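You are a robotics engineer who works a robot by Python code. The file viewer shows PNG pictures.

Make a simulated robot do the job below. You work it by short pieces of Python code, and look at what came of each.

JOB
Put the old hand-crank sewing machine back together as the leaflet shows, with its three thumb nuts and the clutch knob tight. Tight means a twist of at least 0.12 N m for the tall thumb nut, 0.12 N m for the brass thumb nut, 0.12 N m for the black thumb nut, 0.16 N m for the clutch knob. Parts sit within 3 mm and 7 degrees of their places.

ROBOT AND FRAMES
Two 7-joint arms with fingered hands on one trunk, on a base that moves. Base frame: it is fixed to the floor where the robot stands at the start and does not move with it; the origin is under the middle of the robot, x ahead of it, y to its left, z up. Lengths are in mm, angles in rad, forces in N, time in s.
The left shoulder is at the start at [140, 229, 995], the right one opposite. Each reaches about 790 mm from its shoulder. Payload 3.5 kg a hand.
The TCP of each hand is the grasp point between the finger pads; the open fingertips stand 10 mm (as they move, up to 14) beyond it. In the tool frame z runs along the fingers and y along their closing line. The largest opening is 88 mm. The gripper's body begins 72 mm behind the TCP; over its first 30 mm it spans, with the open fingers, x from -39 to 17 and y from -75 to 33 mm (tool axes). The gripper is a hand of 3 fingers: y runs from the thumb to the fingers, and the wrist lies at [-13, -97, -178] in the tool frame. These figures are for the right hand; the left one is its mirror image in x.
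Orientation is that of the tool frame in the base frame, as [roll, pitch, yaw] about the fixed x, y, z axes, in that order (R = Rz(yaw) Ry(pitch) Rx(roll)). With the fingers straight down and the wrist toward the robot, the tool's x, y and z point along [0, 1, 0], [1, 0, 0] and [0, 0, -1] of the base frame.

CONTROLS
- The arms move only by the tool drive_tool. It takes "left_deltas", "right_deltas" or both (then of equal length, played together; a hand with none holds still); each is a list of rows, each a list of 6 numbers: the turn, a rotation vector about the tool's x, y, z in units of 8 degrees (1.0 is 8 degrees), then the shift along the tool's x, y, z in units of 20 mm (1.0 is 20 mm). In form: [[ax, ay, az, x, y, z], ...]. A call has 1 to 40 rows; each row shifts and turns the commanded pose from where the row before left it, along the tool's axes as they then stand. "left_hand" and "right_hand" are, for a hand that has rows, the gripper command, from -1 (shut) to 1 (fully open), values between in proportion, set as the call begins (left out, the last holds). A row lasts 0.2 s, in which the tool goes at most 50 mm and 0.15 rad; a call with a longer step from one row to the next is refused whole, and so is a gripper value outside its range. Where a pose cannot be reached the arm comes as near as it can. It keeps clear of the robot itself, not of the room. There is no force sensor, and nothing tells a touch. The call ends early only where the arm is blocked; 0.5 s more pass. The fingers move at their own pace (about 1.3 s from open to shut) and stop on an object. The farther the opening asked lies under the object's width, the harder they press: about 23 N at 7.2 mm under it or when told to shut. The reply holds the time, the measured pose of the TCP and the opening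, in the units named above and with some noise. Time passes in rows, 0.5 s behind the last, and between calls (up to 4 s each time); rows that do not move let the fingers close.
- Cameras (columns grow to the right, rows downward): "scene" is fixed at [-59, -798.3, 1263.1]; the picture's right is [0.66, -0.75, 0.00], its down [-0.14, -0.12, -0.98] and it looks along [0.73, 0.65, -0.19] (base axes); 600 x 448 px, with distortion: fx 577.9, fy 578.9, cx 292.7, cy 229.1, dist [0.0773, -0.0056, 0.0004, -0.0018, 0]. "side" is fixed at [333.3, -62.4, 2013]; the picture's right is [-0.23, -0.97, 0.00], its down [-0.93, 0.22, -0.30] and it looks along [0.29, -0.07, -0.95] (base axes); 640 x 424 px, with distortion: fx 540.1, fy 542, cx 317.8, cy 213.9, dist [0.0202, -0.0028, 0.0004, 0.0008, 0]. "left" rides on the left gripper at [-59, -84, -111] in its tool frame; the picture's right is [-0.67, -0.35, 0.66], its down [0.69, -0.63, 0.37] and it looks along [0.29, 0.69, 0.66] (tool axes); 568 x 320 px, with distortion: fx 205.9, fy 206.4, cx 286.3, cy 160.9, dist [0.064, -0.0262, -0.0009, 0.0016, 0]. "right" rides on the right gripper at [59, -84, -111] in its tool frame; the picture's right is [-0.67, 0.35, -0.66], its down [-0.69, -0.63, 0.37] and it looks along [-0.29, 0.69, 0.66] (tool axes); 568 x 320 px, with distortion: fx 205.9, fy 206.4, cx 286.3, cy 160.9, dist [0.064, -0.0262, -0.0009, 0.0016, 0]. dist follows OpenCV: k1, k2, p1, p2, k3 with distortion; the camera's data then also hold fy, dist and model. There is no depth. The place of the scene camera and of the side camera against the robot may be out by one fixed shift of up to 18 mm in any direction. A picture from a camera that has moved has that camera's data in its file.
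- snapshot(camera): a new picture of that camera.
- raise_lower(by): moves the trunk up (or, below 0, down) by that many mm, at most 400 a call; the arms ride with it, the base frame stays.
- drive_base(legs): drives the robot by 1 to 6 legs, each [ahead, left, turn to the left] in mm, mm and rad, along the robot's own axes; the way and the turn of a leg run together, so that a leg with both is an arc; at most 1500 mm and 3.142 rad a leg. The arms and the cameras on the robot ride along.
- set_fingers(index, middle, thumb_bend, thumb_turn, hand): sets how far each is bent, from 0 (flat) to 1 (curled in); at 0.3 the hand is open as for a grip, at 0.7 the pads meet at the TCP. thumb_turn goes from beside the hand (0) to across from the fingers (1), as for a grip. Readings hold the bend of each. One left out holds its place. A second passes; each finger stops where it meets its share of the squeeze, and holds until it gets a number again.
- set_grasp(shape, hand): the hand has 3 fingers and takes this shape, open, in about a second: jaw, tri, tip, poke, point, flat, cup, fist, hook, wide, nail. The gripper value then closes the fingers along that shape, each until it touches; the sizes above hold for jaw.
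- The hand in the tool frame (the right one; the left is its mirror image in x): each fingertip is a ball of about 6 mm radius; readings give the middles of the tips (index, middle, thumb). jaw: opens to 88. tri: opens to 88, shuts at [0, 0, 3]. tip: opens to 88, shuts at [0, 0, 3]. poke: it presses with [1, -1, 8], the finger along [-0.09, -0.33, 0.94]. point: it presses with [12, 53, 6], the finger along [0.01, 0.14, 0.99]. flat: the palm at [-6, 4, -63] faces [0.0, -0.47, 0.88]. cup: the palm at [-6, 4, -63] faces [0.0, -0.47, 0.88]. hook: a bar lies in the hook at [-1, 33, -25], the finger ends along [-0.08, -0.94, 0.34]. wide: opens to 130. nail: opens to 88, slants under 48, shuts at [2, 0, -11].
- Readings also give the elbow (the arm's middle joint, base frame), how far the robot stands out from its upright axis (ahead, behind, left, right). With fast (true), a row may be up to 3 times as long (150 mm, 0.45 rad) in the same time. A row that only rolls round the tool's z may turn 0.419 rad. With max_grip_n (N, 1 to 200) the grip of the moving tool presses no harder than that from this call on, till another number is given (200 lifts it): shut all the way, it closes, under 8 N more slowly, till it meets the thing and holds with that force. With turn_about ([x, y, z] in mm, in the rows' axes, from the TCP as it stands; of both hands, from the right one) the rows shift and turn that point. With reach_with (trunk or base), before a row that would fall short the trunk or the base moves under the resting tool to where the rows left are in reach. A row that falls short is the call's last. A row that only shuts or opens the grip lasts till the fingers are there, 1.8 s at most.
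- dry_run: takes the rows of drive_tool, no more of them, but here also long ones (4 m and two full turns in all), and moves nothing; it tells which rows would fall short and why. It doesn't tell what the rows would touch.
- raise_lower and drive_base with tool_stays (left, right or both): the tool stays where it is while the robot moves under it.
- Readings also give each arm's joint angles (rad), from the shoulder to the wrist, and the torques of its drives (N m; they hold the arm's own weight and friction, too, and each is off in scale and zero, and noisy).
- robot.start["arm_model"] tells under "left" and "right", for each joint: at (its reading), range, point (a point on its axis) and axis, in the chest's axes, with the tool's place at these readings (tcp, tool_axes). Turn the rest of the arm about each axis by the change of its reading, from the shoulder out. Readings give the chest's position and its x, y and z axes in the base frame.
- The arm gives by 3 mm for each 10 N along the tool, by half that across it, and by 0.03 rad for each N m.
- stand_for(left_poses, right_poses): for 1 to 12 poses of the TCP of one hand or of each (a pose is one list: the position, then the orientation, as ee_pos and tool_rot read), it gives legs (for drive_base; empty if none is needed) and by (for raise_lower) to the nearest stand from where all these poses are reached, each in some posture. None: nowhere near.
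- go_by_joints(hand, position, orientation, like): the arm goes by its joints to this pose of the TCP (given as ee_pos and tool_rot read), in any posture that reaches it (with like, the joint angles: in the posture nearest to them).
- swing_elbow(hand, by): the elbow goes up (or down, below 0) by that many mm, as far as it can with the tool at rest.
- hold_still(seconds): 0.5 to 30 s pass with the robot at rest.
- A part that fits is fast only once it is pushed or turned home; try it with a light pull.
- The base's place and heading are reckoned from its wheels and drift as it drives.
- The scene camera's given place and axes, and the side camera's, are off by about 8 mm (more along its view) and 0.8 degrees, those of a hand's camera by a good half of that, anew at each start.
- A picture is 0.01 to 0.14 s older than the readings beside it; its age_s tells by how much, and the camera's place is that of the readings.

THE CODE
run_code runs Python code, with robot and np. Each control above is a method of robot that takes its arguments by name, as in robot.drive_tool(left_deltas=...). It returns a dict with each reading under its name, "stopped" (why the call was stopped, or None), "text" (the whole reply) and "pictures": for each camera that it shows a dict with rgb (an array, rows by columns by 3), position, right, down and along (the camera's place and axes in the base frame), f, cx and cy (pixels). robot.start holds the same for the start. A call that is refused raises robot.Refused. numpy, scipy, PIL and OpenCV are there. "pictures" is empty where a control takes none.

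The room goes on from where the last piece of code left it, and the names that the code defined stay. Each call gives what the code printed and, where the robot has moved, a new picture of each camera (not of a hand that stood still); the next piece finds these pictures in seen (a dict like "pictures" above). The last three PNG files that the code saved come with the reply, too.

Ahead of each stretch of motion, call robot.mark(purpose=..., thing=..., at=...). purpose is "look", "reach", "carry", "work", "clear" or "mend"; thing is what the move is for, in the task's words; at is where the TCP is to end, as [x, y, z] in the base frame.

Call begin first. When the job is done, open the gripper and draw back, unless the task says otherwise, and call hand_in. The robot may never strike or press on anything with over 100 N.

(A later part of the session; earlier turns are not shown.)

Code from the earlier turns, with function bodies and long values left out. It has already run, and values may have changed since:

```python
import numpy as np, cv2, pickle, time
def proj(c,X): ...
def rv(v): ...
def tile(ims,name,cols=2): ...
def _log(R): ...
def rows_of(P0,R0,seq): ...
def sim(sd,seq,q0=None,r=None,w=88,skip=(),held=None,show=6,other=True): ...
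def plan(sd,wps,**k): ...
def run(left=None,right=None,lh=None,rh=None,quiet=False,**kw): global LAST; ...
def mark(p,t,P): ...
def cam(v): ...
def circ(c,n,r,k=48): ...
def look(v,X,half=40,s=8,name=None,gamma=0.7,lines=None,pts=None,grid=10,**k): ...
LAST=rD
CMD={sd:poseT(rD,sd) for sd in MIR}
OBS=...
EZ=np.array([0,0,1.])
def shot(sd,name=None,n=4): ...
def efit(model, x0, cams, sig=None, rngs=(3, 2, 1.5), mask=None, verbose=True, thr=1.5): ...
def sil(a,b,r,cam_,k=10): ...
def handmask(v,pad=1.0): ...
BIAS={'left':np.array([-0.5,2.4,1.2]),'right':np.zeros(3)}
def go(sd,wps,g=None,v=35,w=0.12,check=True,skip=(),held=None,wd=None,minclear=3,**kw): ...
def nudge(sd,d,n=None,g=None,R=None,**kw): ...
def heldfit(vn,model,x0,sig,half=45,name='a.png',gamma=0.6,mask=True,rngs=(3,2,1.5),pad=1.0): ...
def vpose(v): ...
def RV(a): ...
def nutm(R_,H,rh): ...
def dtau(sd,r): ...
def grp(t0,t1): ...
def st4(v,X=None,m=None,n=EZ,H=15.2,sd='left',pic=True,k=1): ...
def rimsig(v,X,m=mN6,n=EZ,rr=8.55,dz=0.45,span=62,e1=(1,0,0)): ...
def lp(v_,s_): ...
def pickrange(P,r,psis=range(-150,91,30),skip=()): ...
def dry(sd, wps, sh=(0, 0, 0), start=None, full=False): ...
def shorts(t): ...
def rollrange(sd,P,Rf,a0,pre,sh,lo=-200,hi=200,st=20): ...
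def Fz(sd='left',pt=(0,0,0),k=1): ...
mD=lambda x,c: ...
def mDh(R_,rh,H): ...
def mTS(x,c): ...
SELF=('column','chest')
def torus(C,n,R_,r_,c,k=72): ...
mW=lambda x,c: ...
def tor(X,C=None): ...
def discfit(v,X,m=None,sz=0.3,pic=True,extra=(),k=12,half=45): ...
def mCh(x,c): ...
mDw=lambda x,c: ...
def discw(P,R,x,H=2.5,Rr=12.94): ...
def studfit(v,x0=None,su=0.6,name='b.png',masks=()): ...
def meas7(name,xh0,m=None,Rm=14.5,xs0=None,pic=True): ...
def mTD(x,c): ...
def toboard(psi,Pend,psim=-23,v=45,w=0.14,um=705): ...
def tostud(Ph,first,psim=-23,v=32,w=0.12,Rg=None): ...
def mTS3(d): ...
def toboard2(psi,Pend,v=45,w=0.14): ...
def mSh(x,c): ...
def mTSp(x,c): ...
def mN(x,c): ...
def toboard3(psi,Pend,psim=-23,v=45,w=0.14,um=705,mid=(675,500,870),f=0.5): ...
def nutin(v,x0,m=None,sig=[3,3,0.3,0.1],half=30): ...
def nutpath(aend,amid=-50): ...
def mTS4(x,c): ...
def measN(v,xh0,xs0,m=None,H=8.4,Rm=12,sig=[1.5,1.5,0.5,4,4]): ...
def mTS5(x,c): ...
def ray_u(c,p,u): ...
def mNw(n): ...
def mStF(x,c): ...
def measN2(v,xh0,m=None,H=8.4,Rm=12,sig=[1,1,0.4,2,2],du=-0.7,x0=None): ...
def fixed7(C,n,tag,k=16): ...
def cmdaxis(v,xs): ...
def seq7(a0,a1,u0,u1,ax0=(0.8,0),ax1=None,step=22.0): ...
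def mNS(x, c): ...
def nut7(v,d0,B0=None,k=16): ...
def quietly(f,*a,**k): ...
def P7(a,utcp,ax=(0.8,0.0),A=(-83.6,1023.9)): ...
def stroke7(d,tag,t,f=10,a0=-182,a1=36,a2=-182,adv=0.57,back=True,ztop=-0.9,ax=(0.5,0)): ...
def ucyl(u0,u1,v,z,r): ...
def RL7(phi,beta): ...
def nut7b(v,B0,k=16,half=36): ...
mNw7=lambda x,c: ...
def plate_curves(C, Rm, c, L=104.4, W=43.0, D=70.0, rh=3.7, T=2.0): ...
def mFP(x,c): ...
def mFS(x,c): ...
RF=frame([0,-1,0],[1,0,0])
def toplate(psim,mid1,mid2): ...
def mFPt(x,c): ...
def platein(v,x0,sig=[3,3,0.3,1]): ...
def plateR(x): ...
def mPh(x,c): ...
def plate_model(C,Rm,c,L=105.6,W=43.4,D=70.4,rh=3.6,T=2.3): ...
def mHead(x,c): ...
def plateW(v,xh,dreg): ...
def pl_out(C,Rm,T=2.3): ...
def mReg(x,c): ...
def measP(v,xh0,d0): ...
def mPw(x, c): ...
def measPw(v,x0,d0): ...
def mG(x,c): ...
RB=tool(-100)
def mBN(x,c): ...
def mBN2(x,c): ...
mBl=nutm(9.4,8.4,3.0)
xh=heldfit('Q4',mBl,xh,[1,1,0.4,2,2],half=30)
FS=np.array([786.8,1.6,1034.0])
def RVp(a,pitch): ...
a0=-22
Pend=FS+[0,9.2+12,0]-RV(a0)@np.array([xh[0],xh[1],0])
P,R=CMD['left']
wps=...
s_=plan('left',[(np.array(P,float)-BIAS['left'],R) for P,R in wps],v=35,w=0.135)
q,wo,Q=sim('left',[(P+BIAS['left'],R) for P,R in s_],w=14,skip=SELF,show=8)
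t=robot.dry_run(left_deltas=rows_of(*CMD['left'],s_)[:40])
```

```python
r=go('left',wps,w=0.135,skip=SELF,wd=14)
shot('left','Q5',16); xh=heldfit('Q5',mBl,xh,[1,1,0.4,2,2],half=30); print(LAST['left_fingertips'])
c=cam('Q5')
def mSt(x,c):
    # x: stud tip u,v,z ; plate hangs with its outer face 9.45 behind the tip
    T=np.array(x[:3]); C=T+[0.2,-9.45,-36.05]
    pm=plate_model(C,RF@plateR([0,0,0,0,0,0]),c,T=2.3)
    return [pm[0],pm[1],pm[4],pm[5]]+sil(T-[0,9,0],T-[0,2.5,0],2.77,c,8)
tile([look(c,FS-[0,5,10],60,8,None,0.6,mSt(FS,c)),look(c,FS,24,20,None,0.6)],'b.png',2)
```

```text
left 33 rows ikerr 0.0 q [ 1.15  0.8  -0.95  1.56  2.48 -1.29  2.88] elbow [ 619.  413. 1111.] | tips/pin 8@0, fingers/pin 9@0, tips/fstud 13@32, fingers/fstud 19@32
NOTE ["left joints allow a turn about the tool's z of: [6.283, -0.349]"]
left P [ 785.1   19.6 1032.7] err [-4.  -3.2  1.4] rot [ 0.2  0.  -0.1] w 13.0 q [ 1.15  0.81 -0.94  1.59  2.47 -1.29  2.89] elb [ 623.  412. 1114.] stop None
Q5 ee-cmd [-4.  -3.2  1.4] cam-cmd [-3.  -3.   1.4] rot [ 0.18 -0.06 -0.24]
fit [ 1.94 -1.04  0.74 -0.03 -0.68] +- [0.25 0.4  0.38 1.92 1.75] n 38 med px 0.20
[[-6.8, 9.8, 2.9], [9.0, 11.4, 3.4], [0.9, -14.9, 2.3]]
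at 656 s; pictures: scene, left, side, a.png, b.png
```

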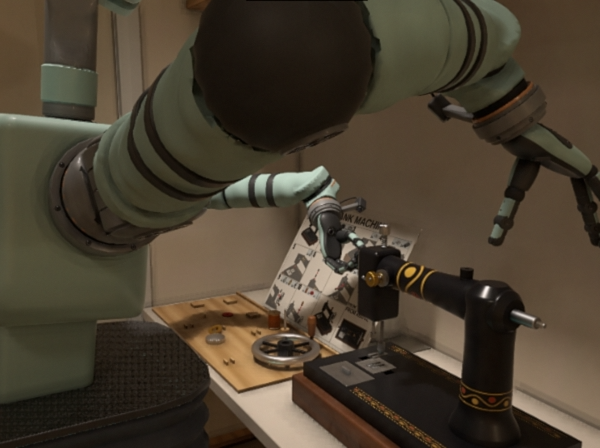

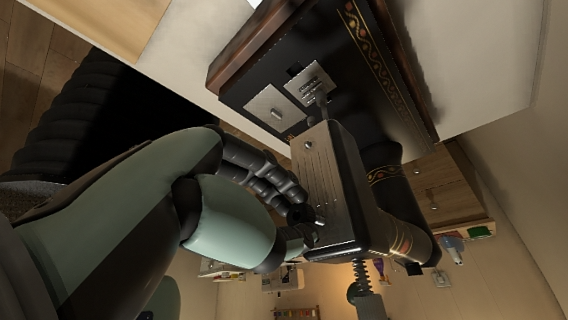

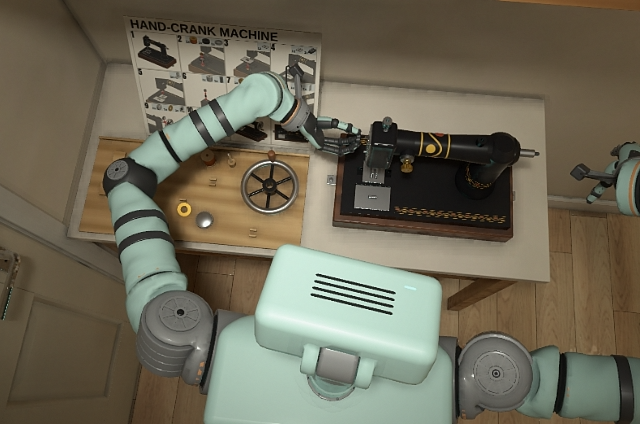

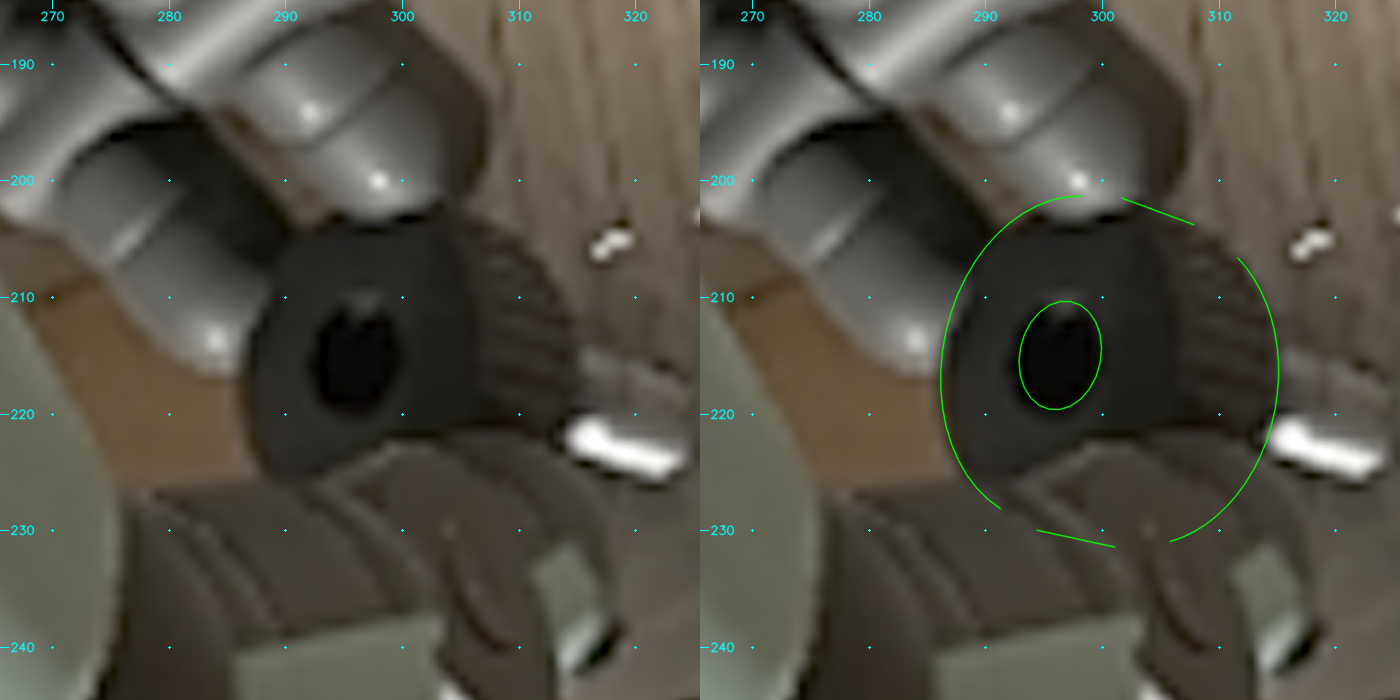

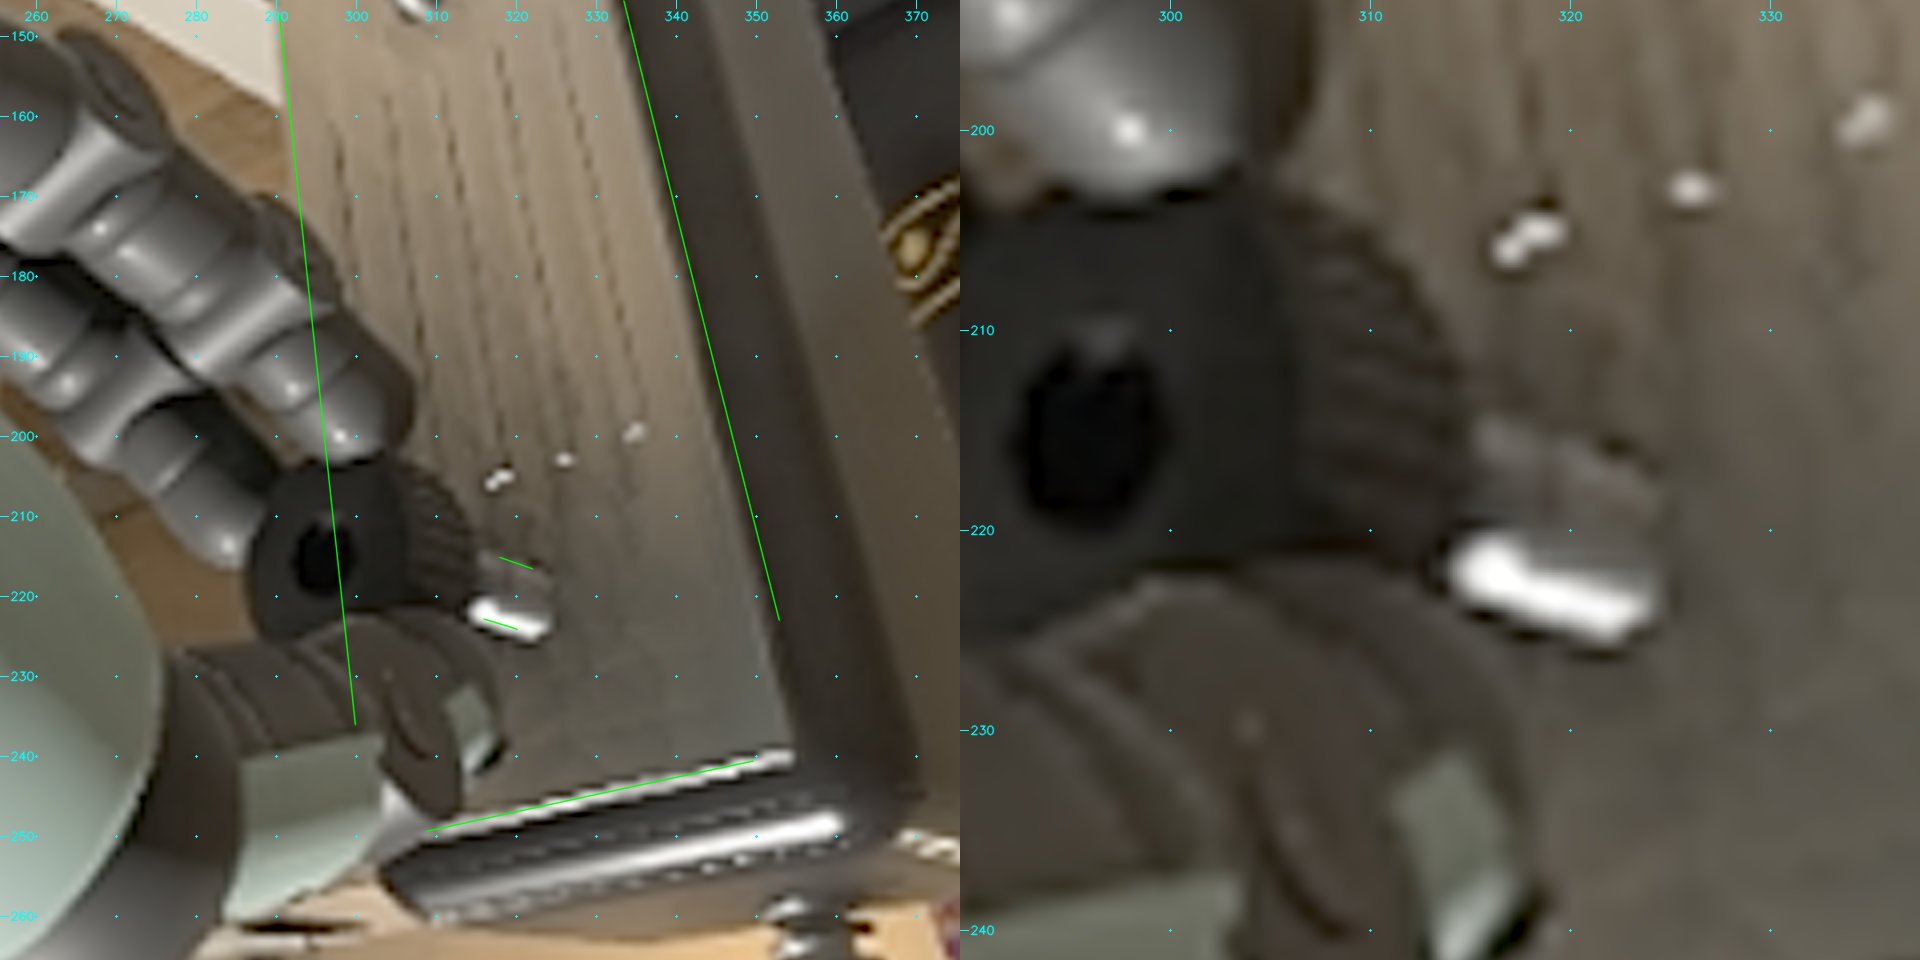

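```python
RPw=RF@plateR([0,0,0,0,0,0.25])
def mSt(x,c):
    T=np.array(x[:3]); C=T+[0.26,-9.45,-36.04]
    pm=plate_model(C,RPw,c,T=2.3)
    return [pm[0],pm[1],pm[4],pm[5]]+sil(T-[0,9,0],T-[0,2.5,0],2.77,c,8)+sil(T+[0.05,-9,-70.7],T+[0.05,-5,-70.7],2.77,c,6)
def measB(v,xh0,x0=FS,k=16,new=True):
    if new: shot('left',v,k)
    xh=heldfit(v,mBl,xh0,[1,1,0.4,1.5,1.5],half=30)
    P,R=vpose(v); n=R@rv(np.radians([xh[3],xh[4],0]))@EZ; C=P+R@xh[:3]
    c=cam(v); m=handmask(v,1.0).copy()
    import cv2
    pts=np.vstack([proj(c,circ(C+k*n,n,11,24)) for k in (0,4,8.4)]); m=m.astype(np.uint8); cv2.fillConvexPoly(m,cv2.convexHull(pts.round().astype(np.int32)),1); c['mask']=m
    xs=efit(mSt,x0,[c],[1.2,0.8,1.2],(2.5,1.5,1.5),thr=1.0)
    print('stud - nut mouth',(xs-C-8.4*n).round(2),'stud - nut top',(xs-C).round(2),LAST['left_fingertips'])
    tile([look(c,xs-[0,9,30],80,6,None,0.6,mSt(xs,c)),look(c,xs,24,20,None,0.6,mSt(xs,c))],'b.png',2)
    return xh,xs,C,n
xh,xs,C,n=measB('Q5',xh,new=False)
```

```text
fit [ 1.94 -1.12  0.71 -0.19 -0.95] +- [0.24 0.39 0.38 1.47 1.39] n 38 med px 0.18
fit [ 785.15    0.91 1033.63] +- [0.18 0.33 0.16] n 146 med px 0.15
stud - nut mouth [ 0.87 -9.68 -0.72] stud - nut top [  0.96 -18.08  -0.83] [[-6.8, 9.8, 2.9], [9.0, 11.4, 3.4], [0.9, -14.9, 2.3]]
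at 656 s; pictures: a.png, b.png
```

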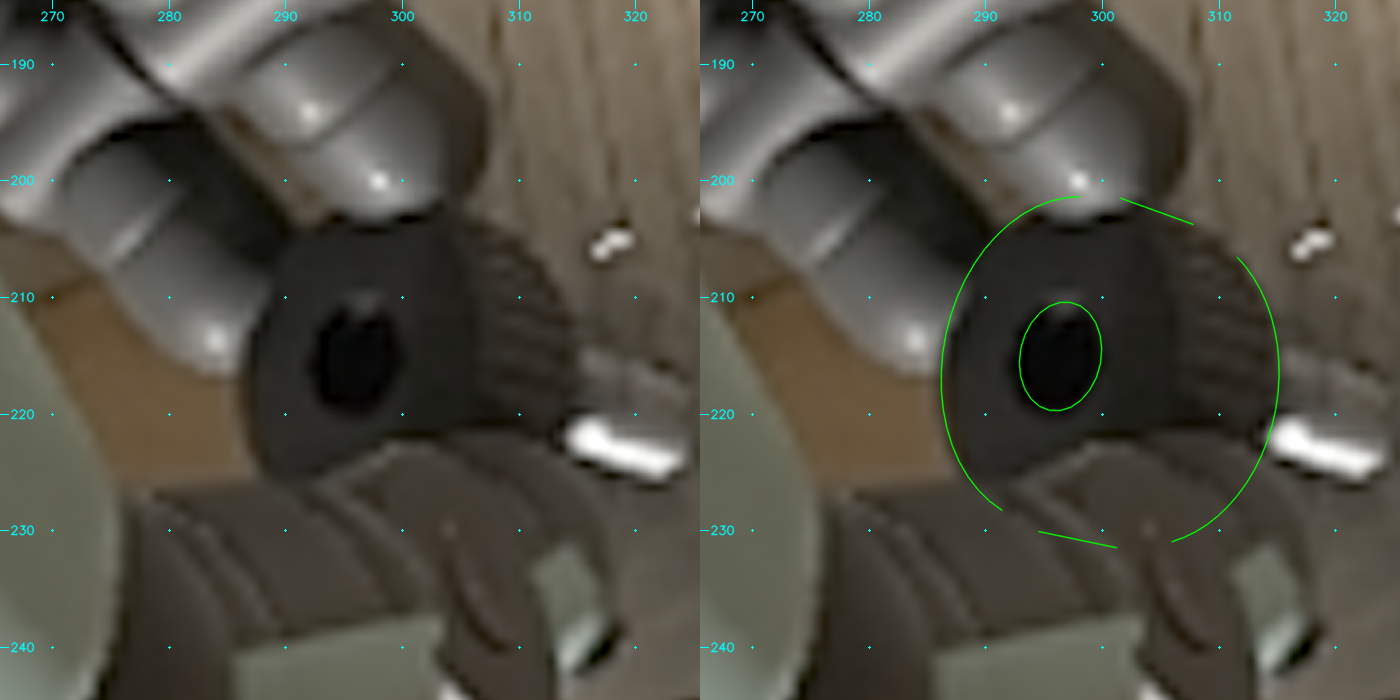

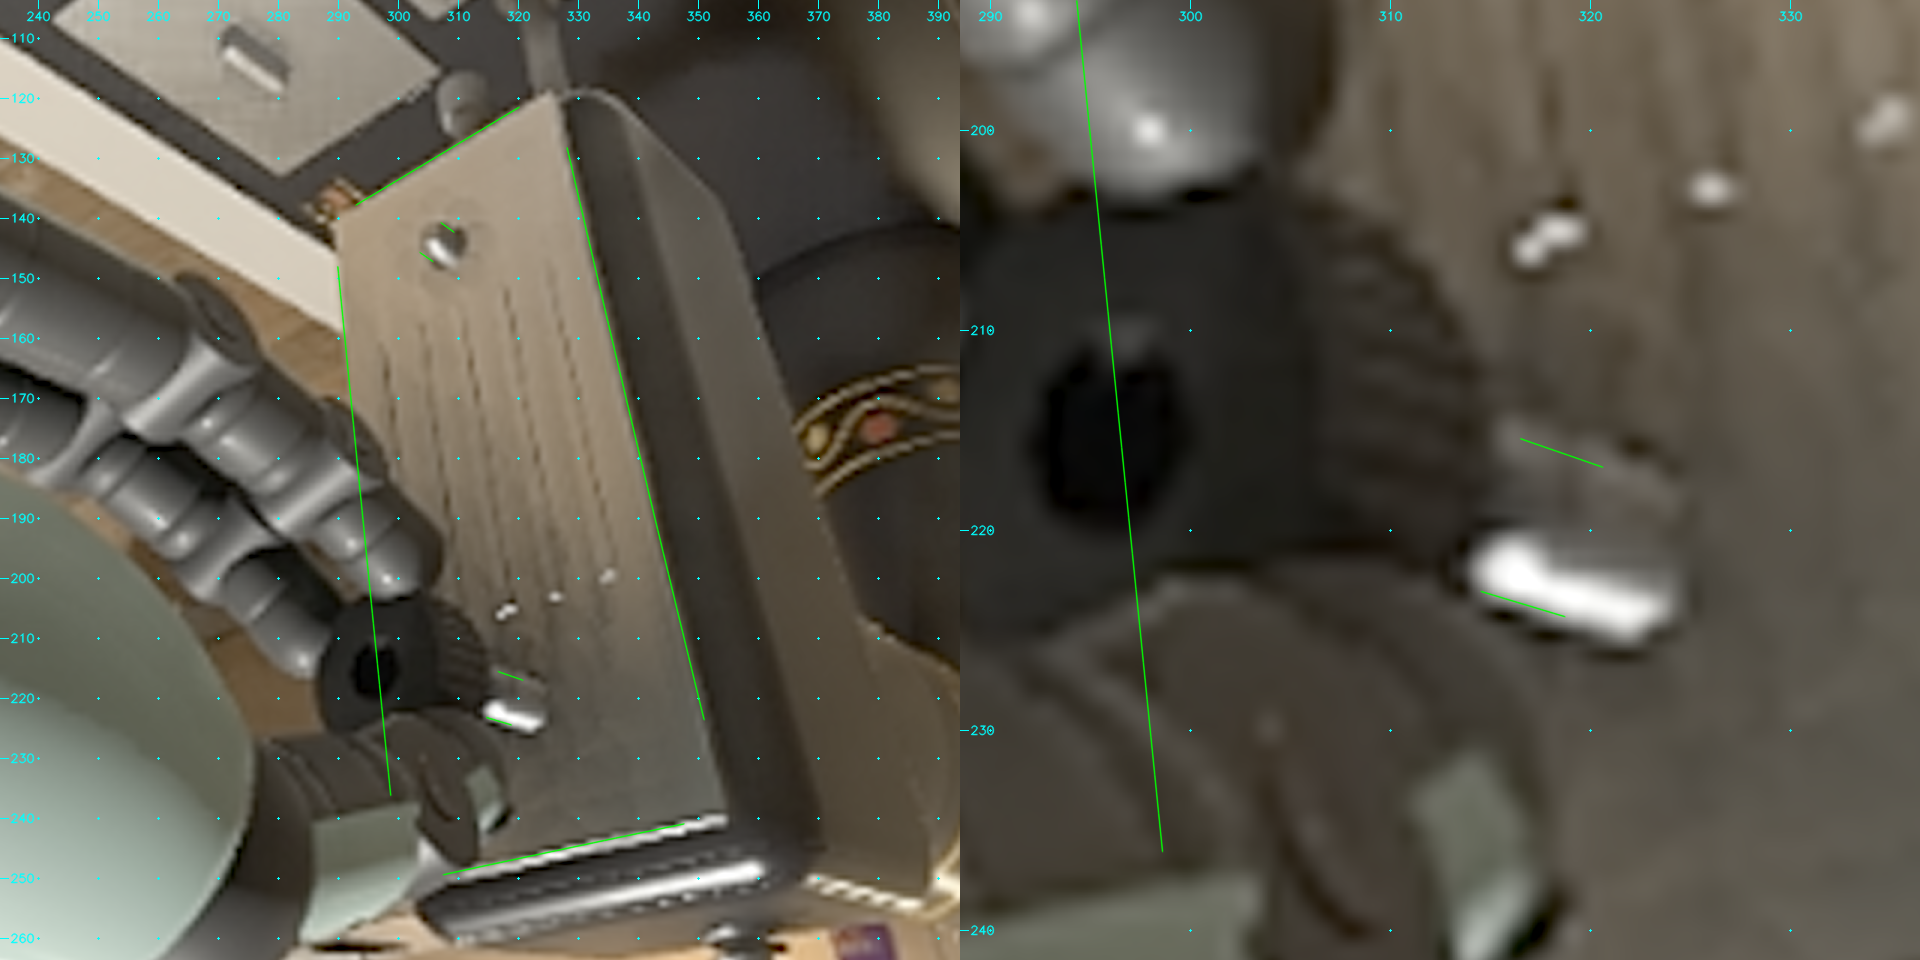

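```python
r=nudge('left',[0.9,-7.5,-0.7],n=2); print(Fz())
xh,xs,C,n=measB('Q6',xh,xs)
```

```text
NOTE ["left joints allow a turn about the tool's z of: [6.283, -0.349]"]
left P [ 786.8   14.6 1030.9] err [-3.1 -0.7  0.3] rot [ 0.3 -0.1 -0.2] w 13.1 q [ 1.15  0.79 -0.95  1.58  2.46 -1.28  2.89] elb [ 623.  409. 1110.] stop None
[-0.2  0.3 -0.1]
Q6 ee-cmd [-3.1 -0.7  0.3] cam-cmd [-3.3 -1.1 -0.3] rot [ 0.24  0.01 -0.26]
fit [ 1.59 -1.24  0.71 -0.25 -1.16] +- [0.23 0.32 0.38 1.45 1.35] n 40 med px 0.13
fit [ 785.84    2.04 1034.11] +- [0.17 0.29 0.15] n 135 med px 0.13
stud - nut mouth [ 0.   -3.2   1.92] stud - nut top [  0.11 -11.6    1.79] [[-4.9, 10.3, 3.0], [8.9, 9.4, 2.2], [-0.3, -14.4, 1.4]]
at 657 s; pictures: scene, left, side, a.png, b.png
```

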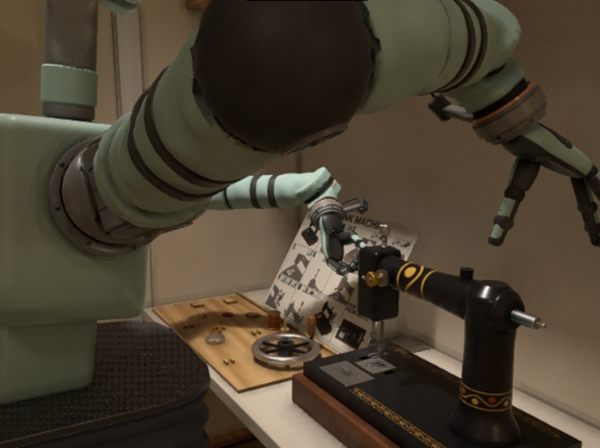

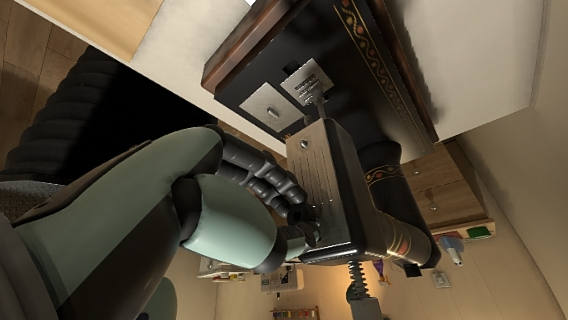

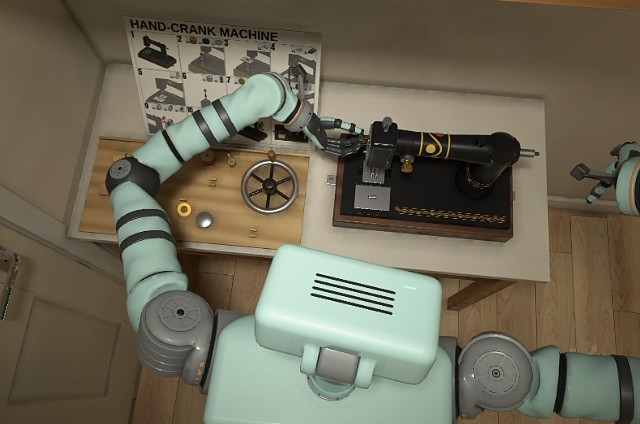

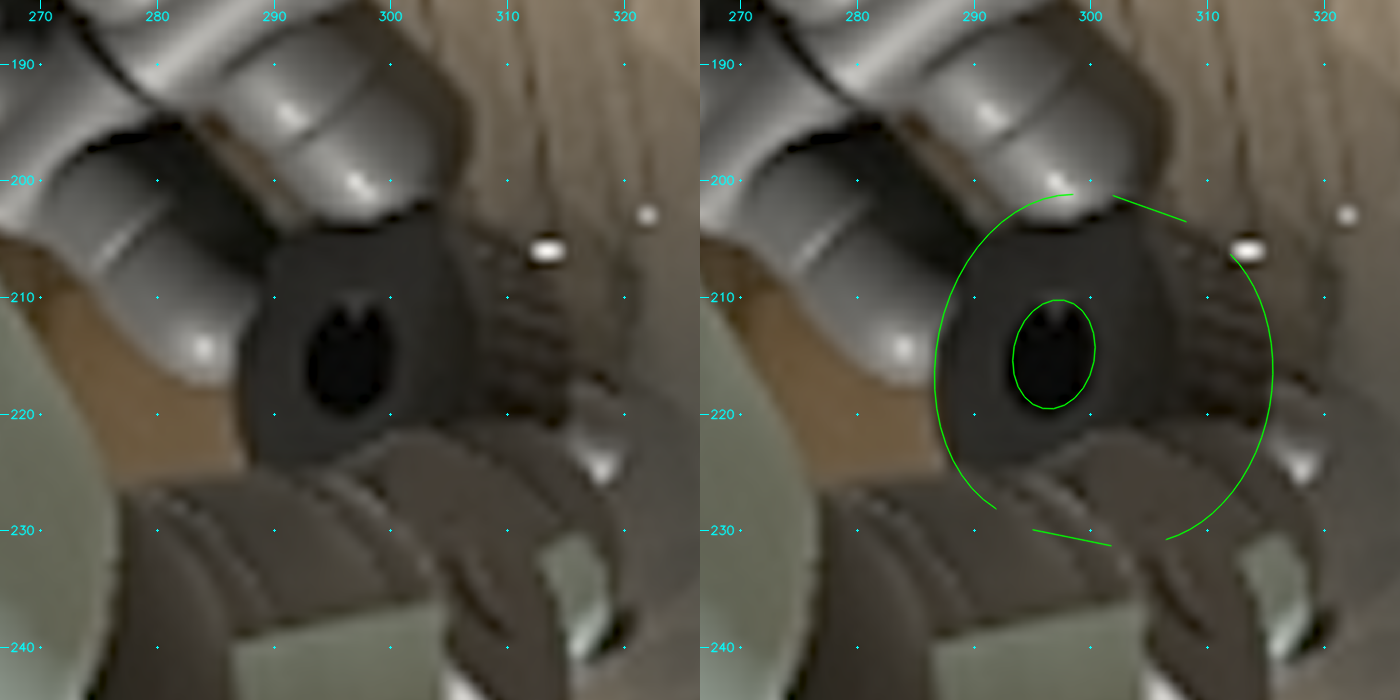

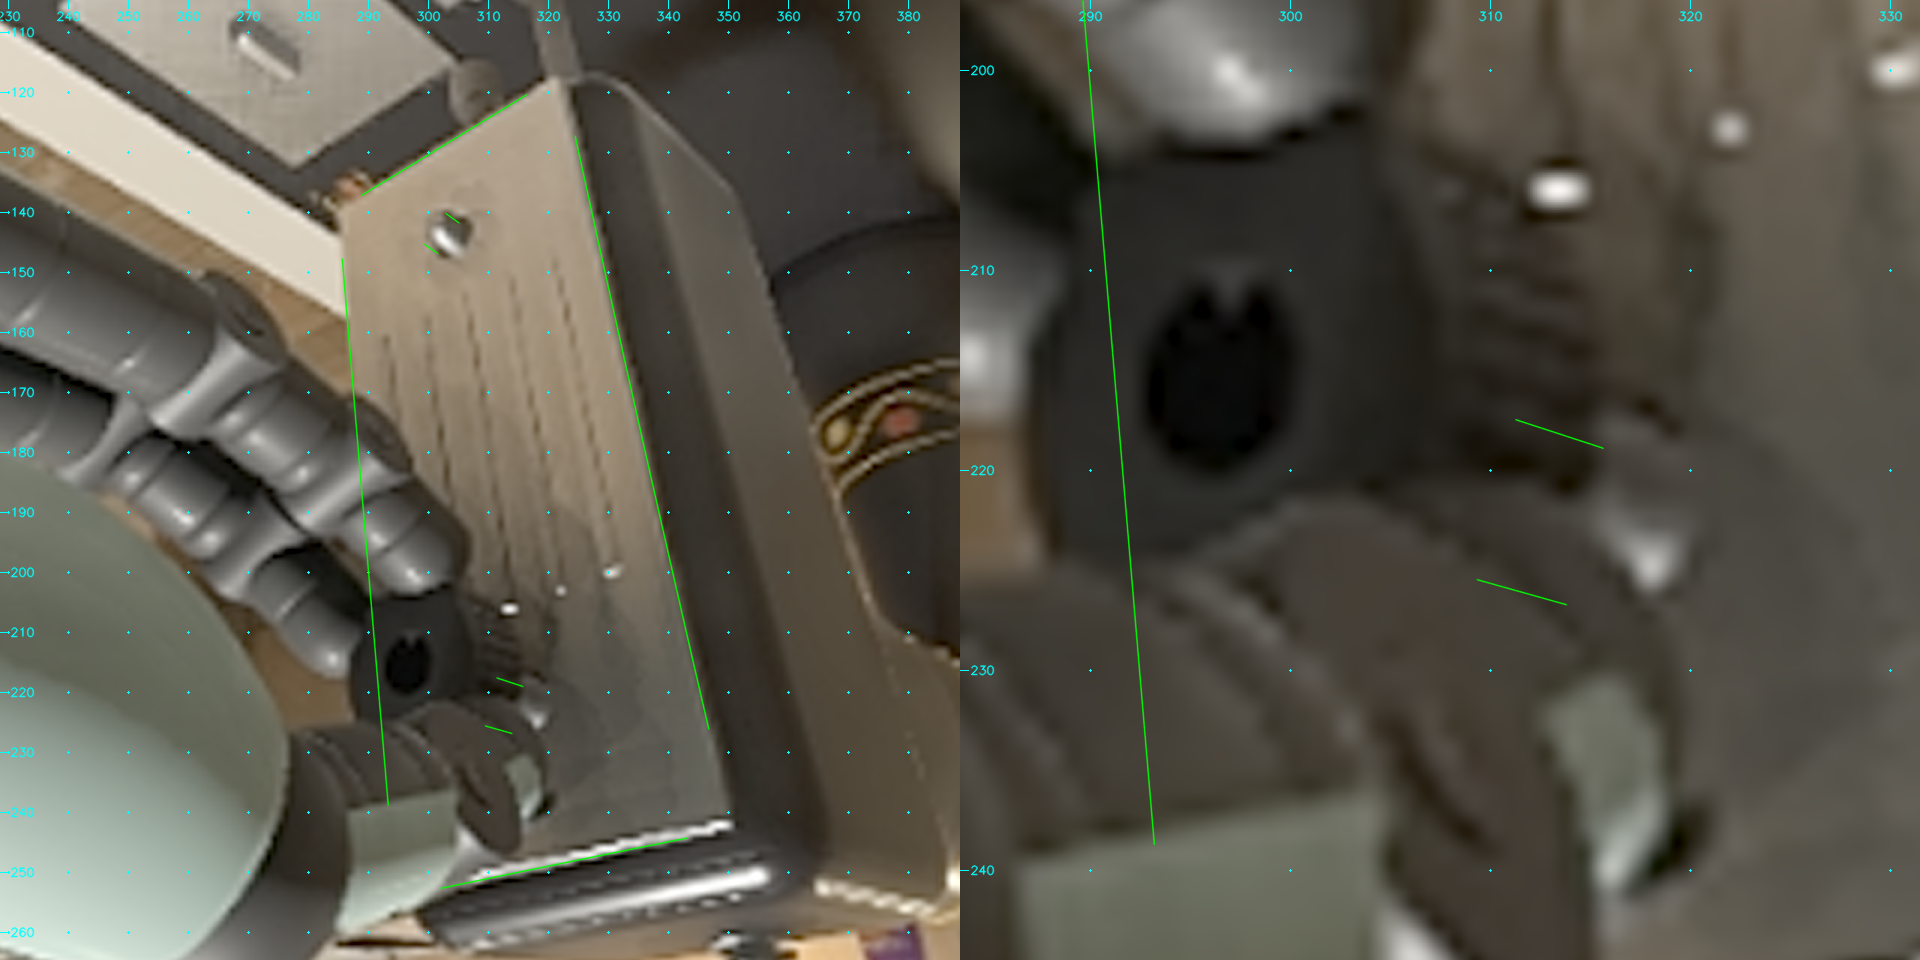

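```python
r=nudge('left',[0,-2.5,1.5],n=2); print(Fz())
xh,xs,C,n=measB('Q7',xh,xs)
```

```text
NOTE ["left joints allow a turn about the tool's z of: [6.283, -0.349]"]
left P [ 784.7   12.1 1032.3] err [-5.3 -0.7  0.2] rot [ 0.2 -0.2 -0.5] w 13.1 q [ 1.16  0.79 -0.95  1.58  2.45 -1.27  2.9 ] elb [ 623.  410. 1113.] stop None
[ 0.3 -0.3 -0.3]
Q7 ee-cmd [-5.3 -0.7  0.2] cam-cmd [-2.7 -0.2 -1.5] rot [ 0.22 -0.09 -0.25]
fit [ 1.58 -1.31  0.68 -0.31 -1.17] +- [0.23 0.33 0.38 1.44 1.34] n 39 med px 0.12
fit [ 785.21    2.54 1033.73] +- [0.17 0.29 0.18] n 135 med px 0.14
stud - nut mouth [ 0.08 -0.74  0.63] stud - nut top [ 0.18 -9.14  0.49] [[-4.9, 10.3, 3.0], [8.9, 9.4, 2.2], [-0.3, -14.4, 1.4]]
at 658 s; pictures: scene, side, a.png, b.png
```

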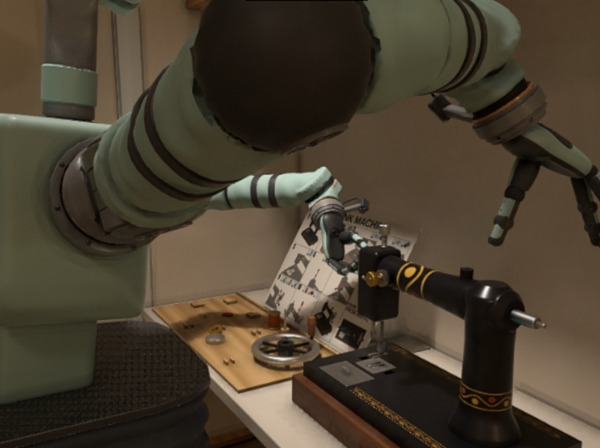

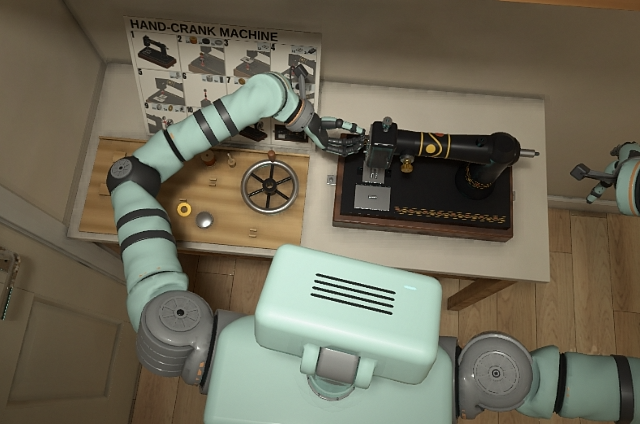

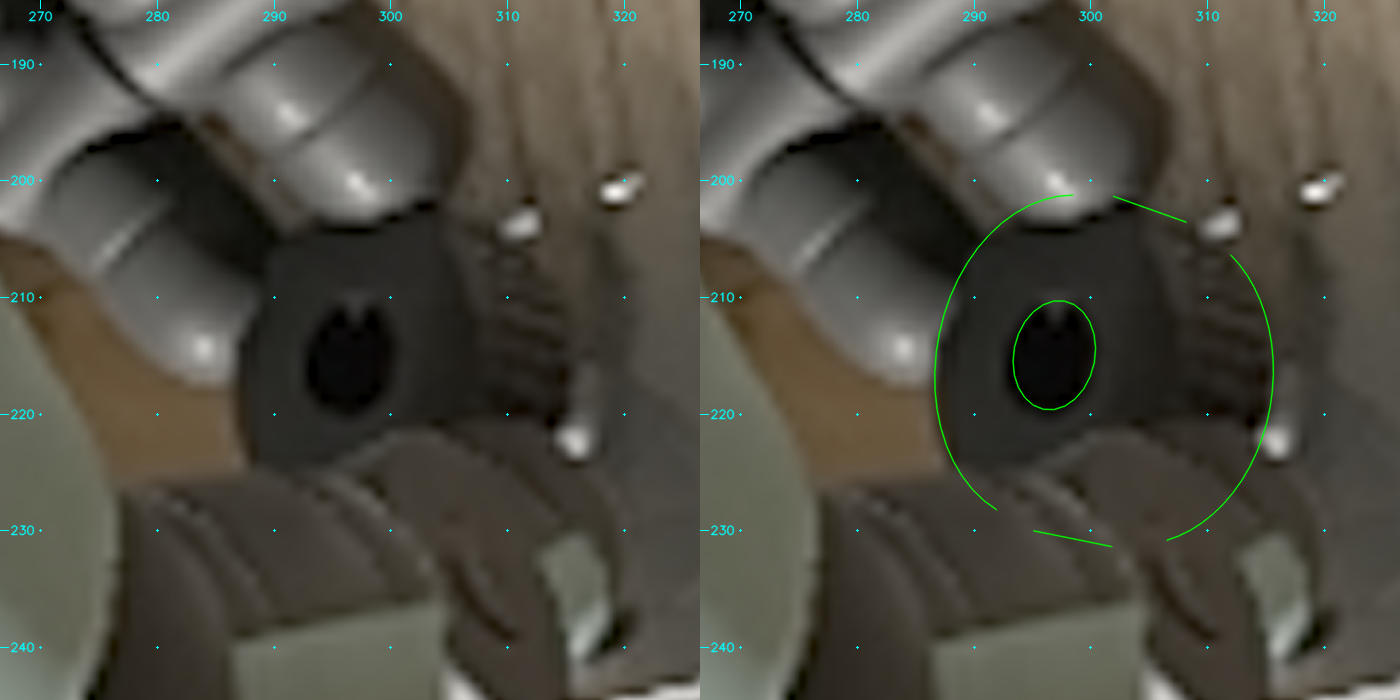

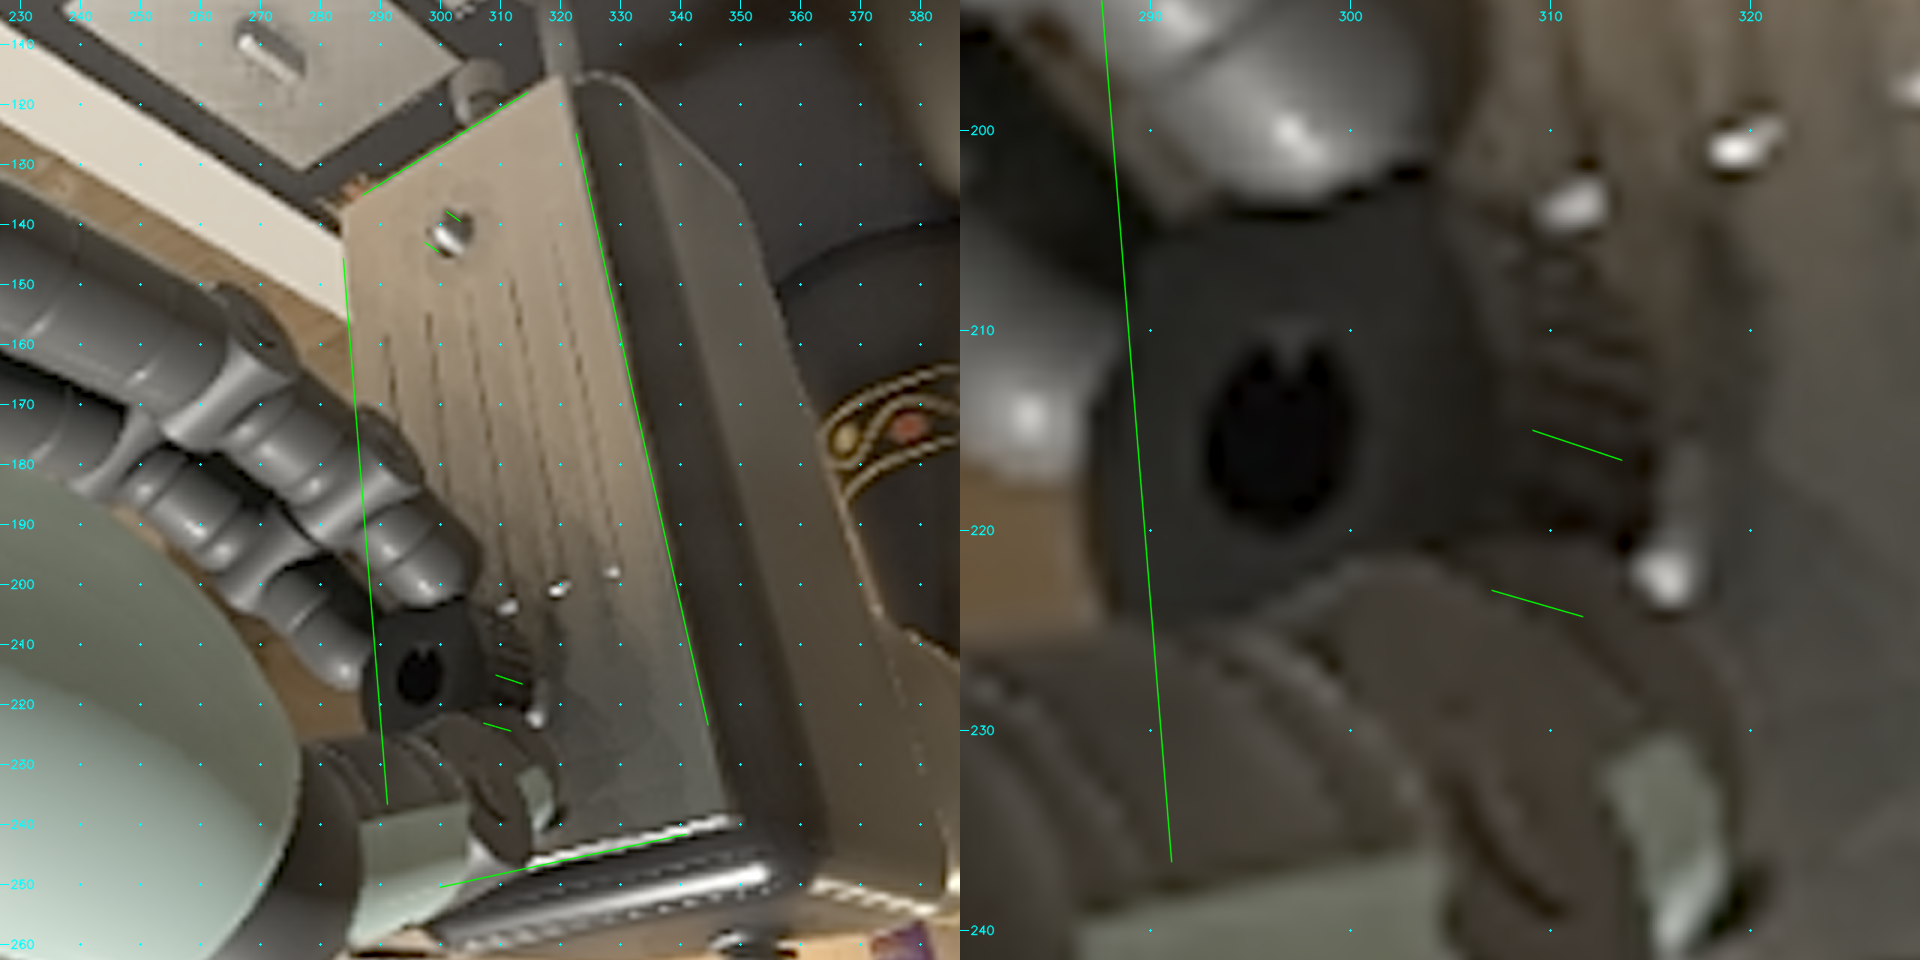

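```python
r=nudge('left',[0,-3.5,0.4],n=2); F=Fz(); print(F)
if abs(F[1])<2.0:
    r=nudge('left',[0,-3,0],n=2); F=Fz(); print(F)
xh,xs,C,n=measB('Q8',xh,xs)
```

```text
NOTE ["left joints allow a turn about the tool's z of: [6.283, -0.349]"]
left P [ 785.4   10.7 1032.3] err [-4.6  1.4 -0.2] rot [ 0.2 -0.1 -0.3] w 13.5 q [ 1.16  0.78 -0.96  1.58  2.45 -1.27  2.9 ] elb [ 625.  406. 1109.] stop None
[0.5 4.1 0.4]
Q8 ee-cmd [-4.6  1.4 -0.2] cam-cmd [-4.3  1.4 -0.4] rot [ 0.15 -0.02 -0.19]
fit [ 1.71 -0.88  0.56 -0.33 -1.75] +- [0.27 0.37 0.38 1.46 1.43] n 40 med px 0.32
fit [ 785.08    1.64 1033.76] +- [0.18 0.29 0.16] n 133 med px 0.13
stud - nut mouth [ 0.62 -0.08  0.27] stud - nut top [ 0.81 -8.48  0.11] [[-4.9, 10.3, 3.0], [8.9, 9.4, 2.2], [-0.4, -15.3, 1.6]]
at 659 s; pictures: scene, side, a.png, b.png
```

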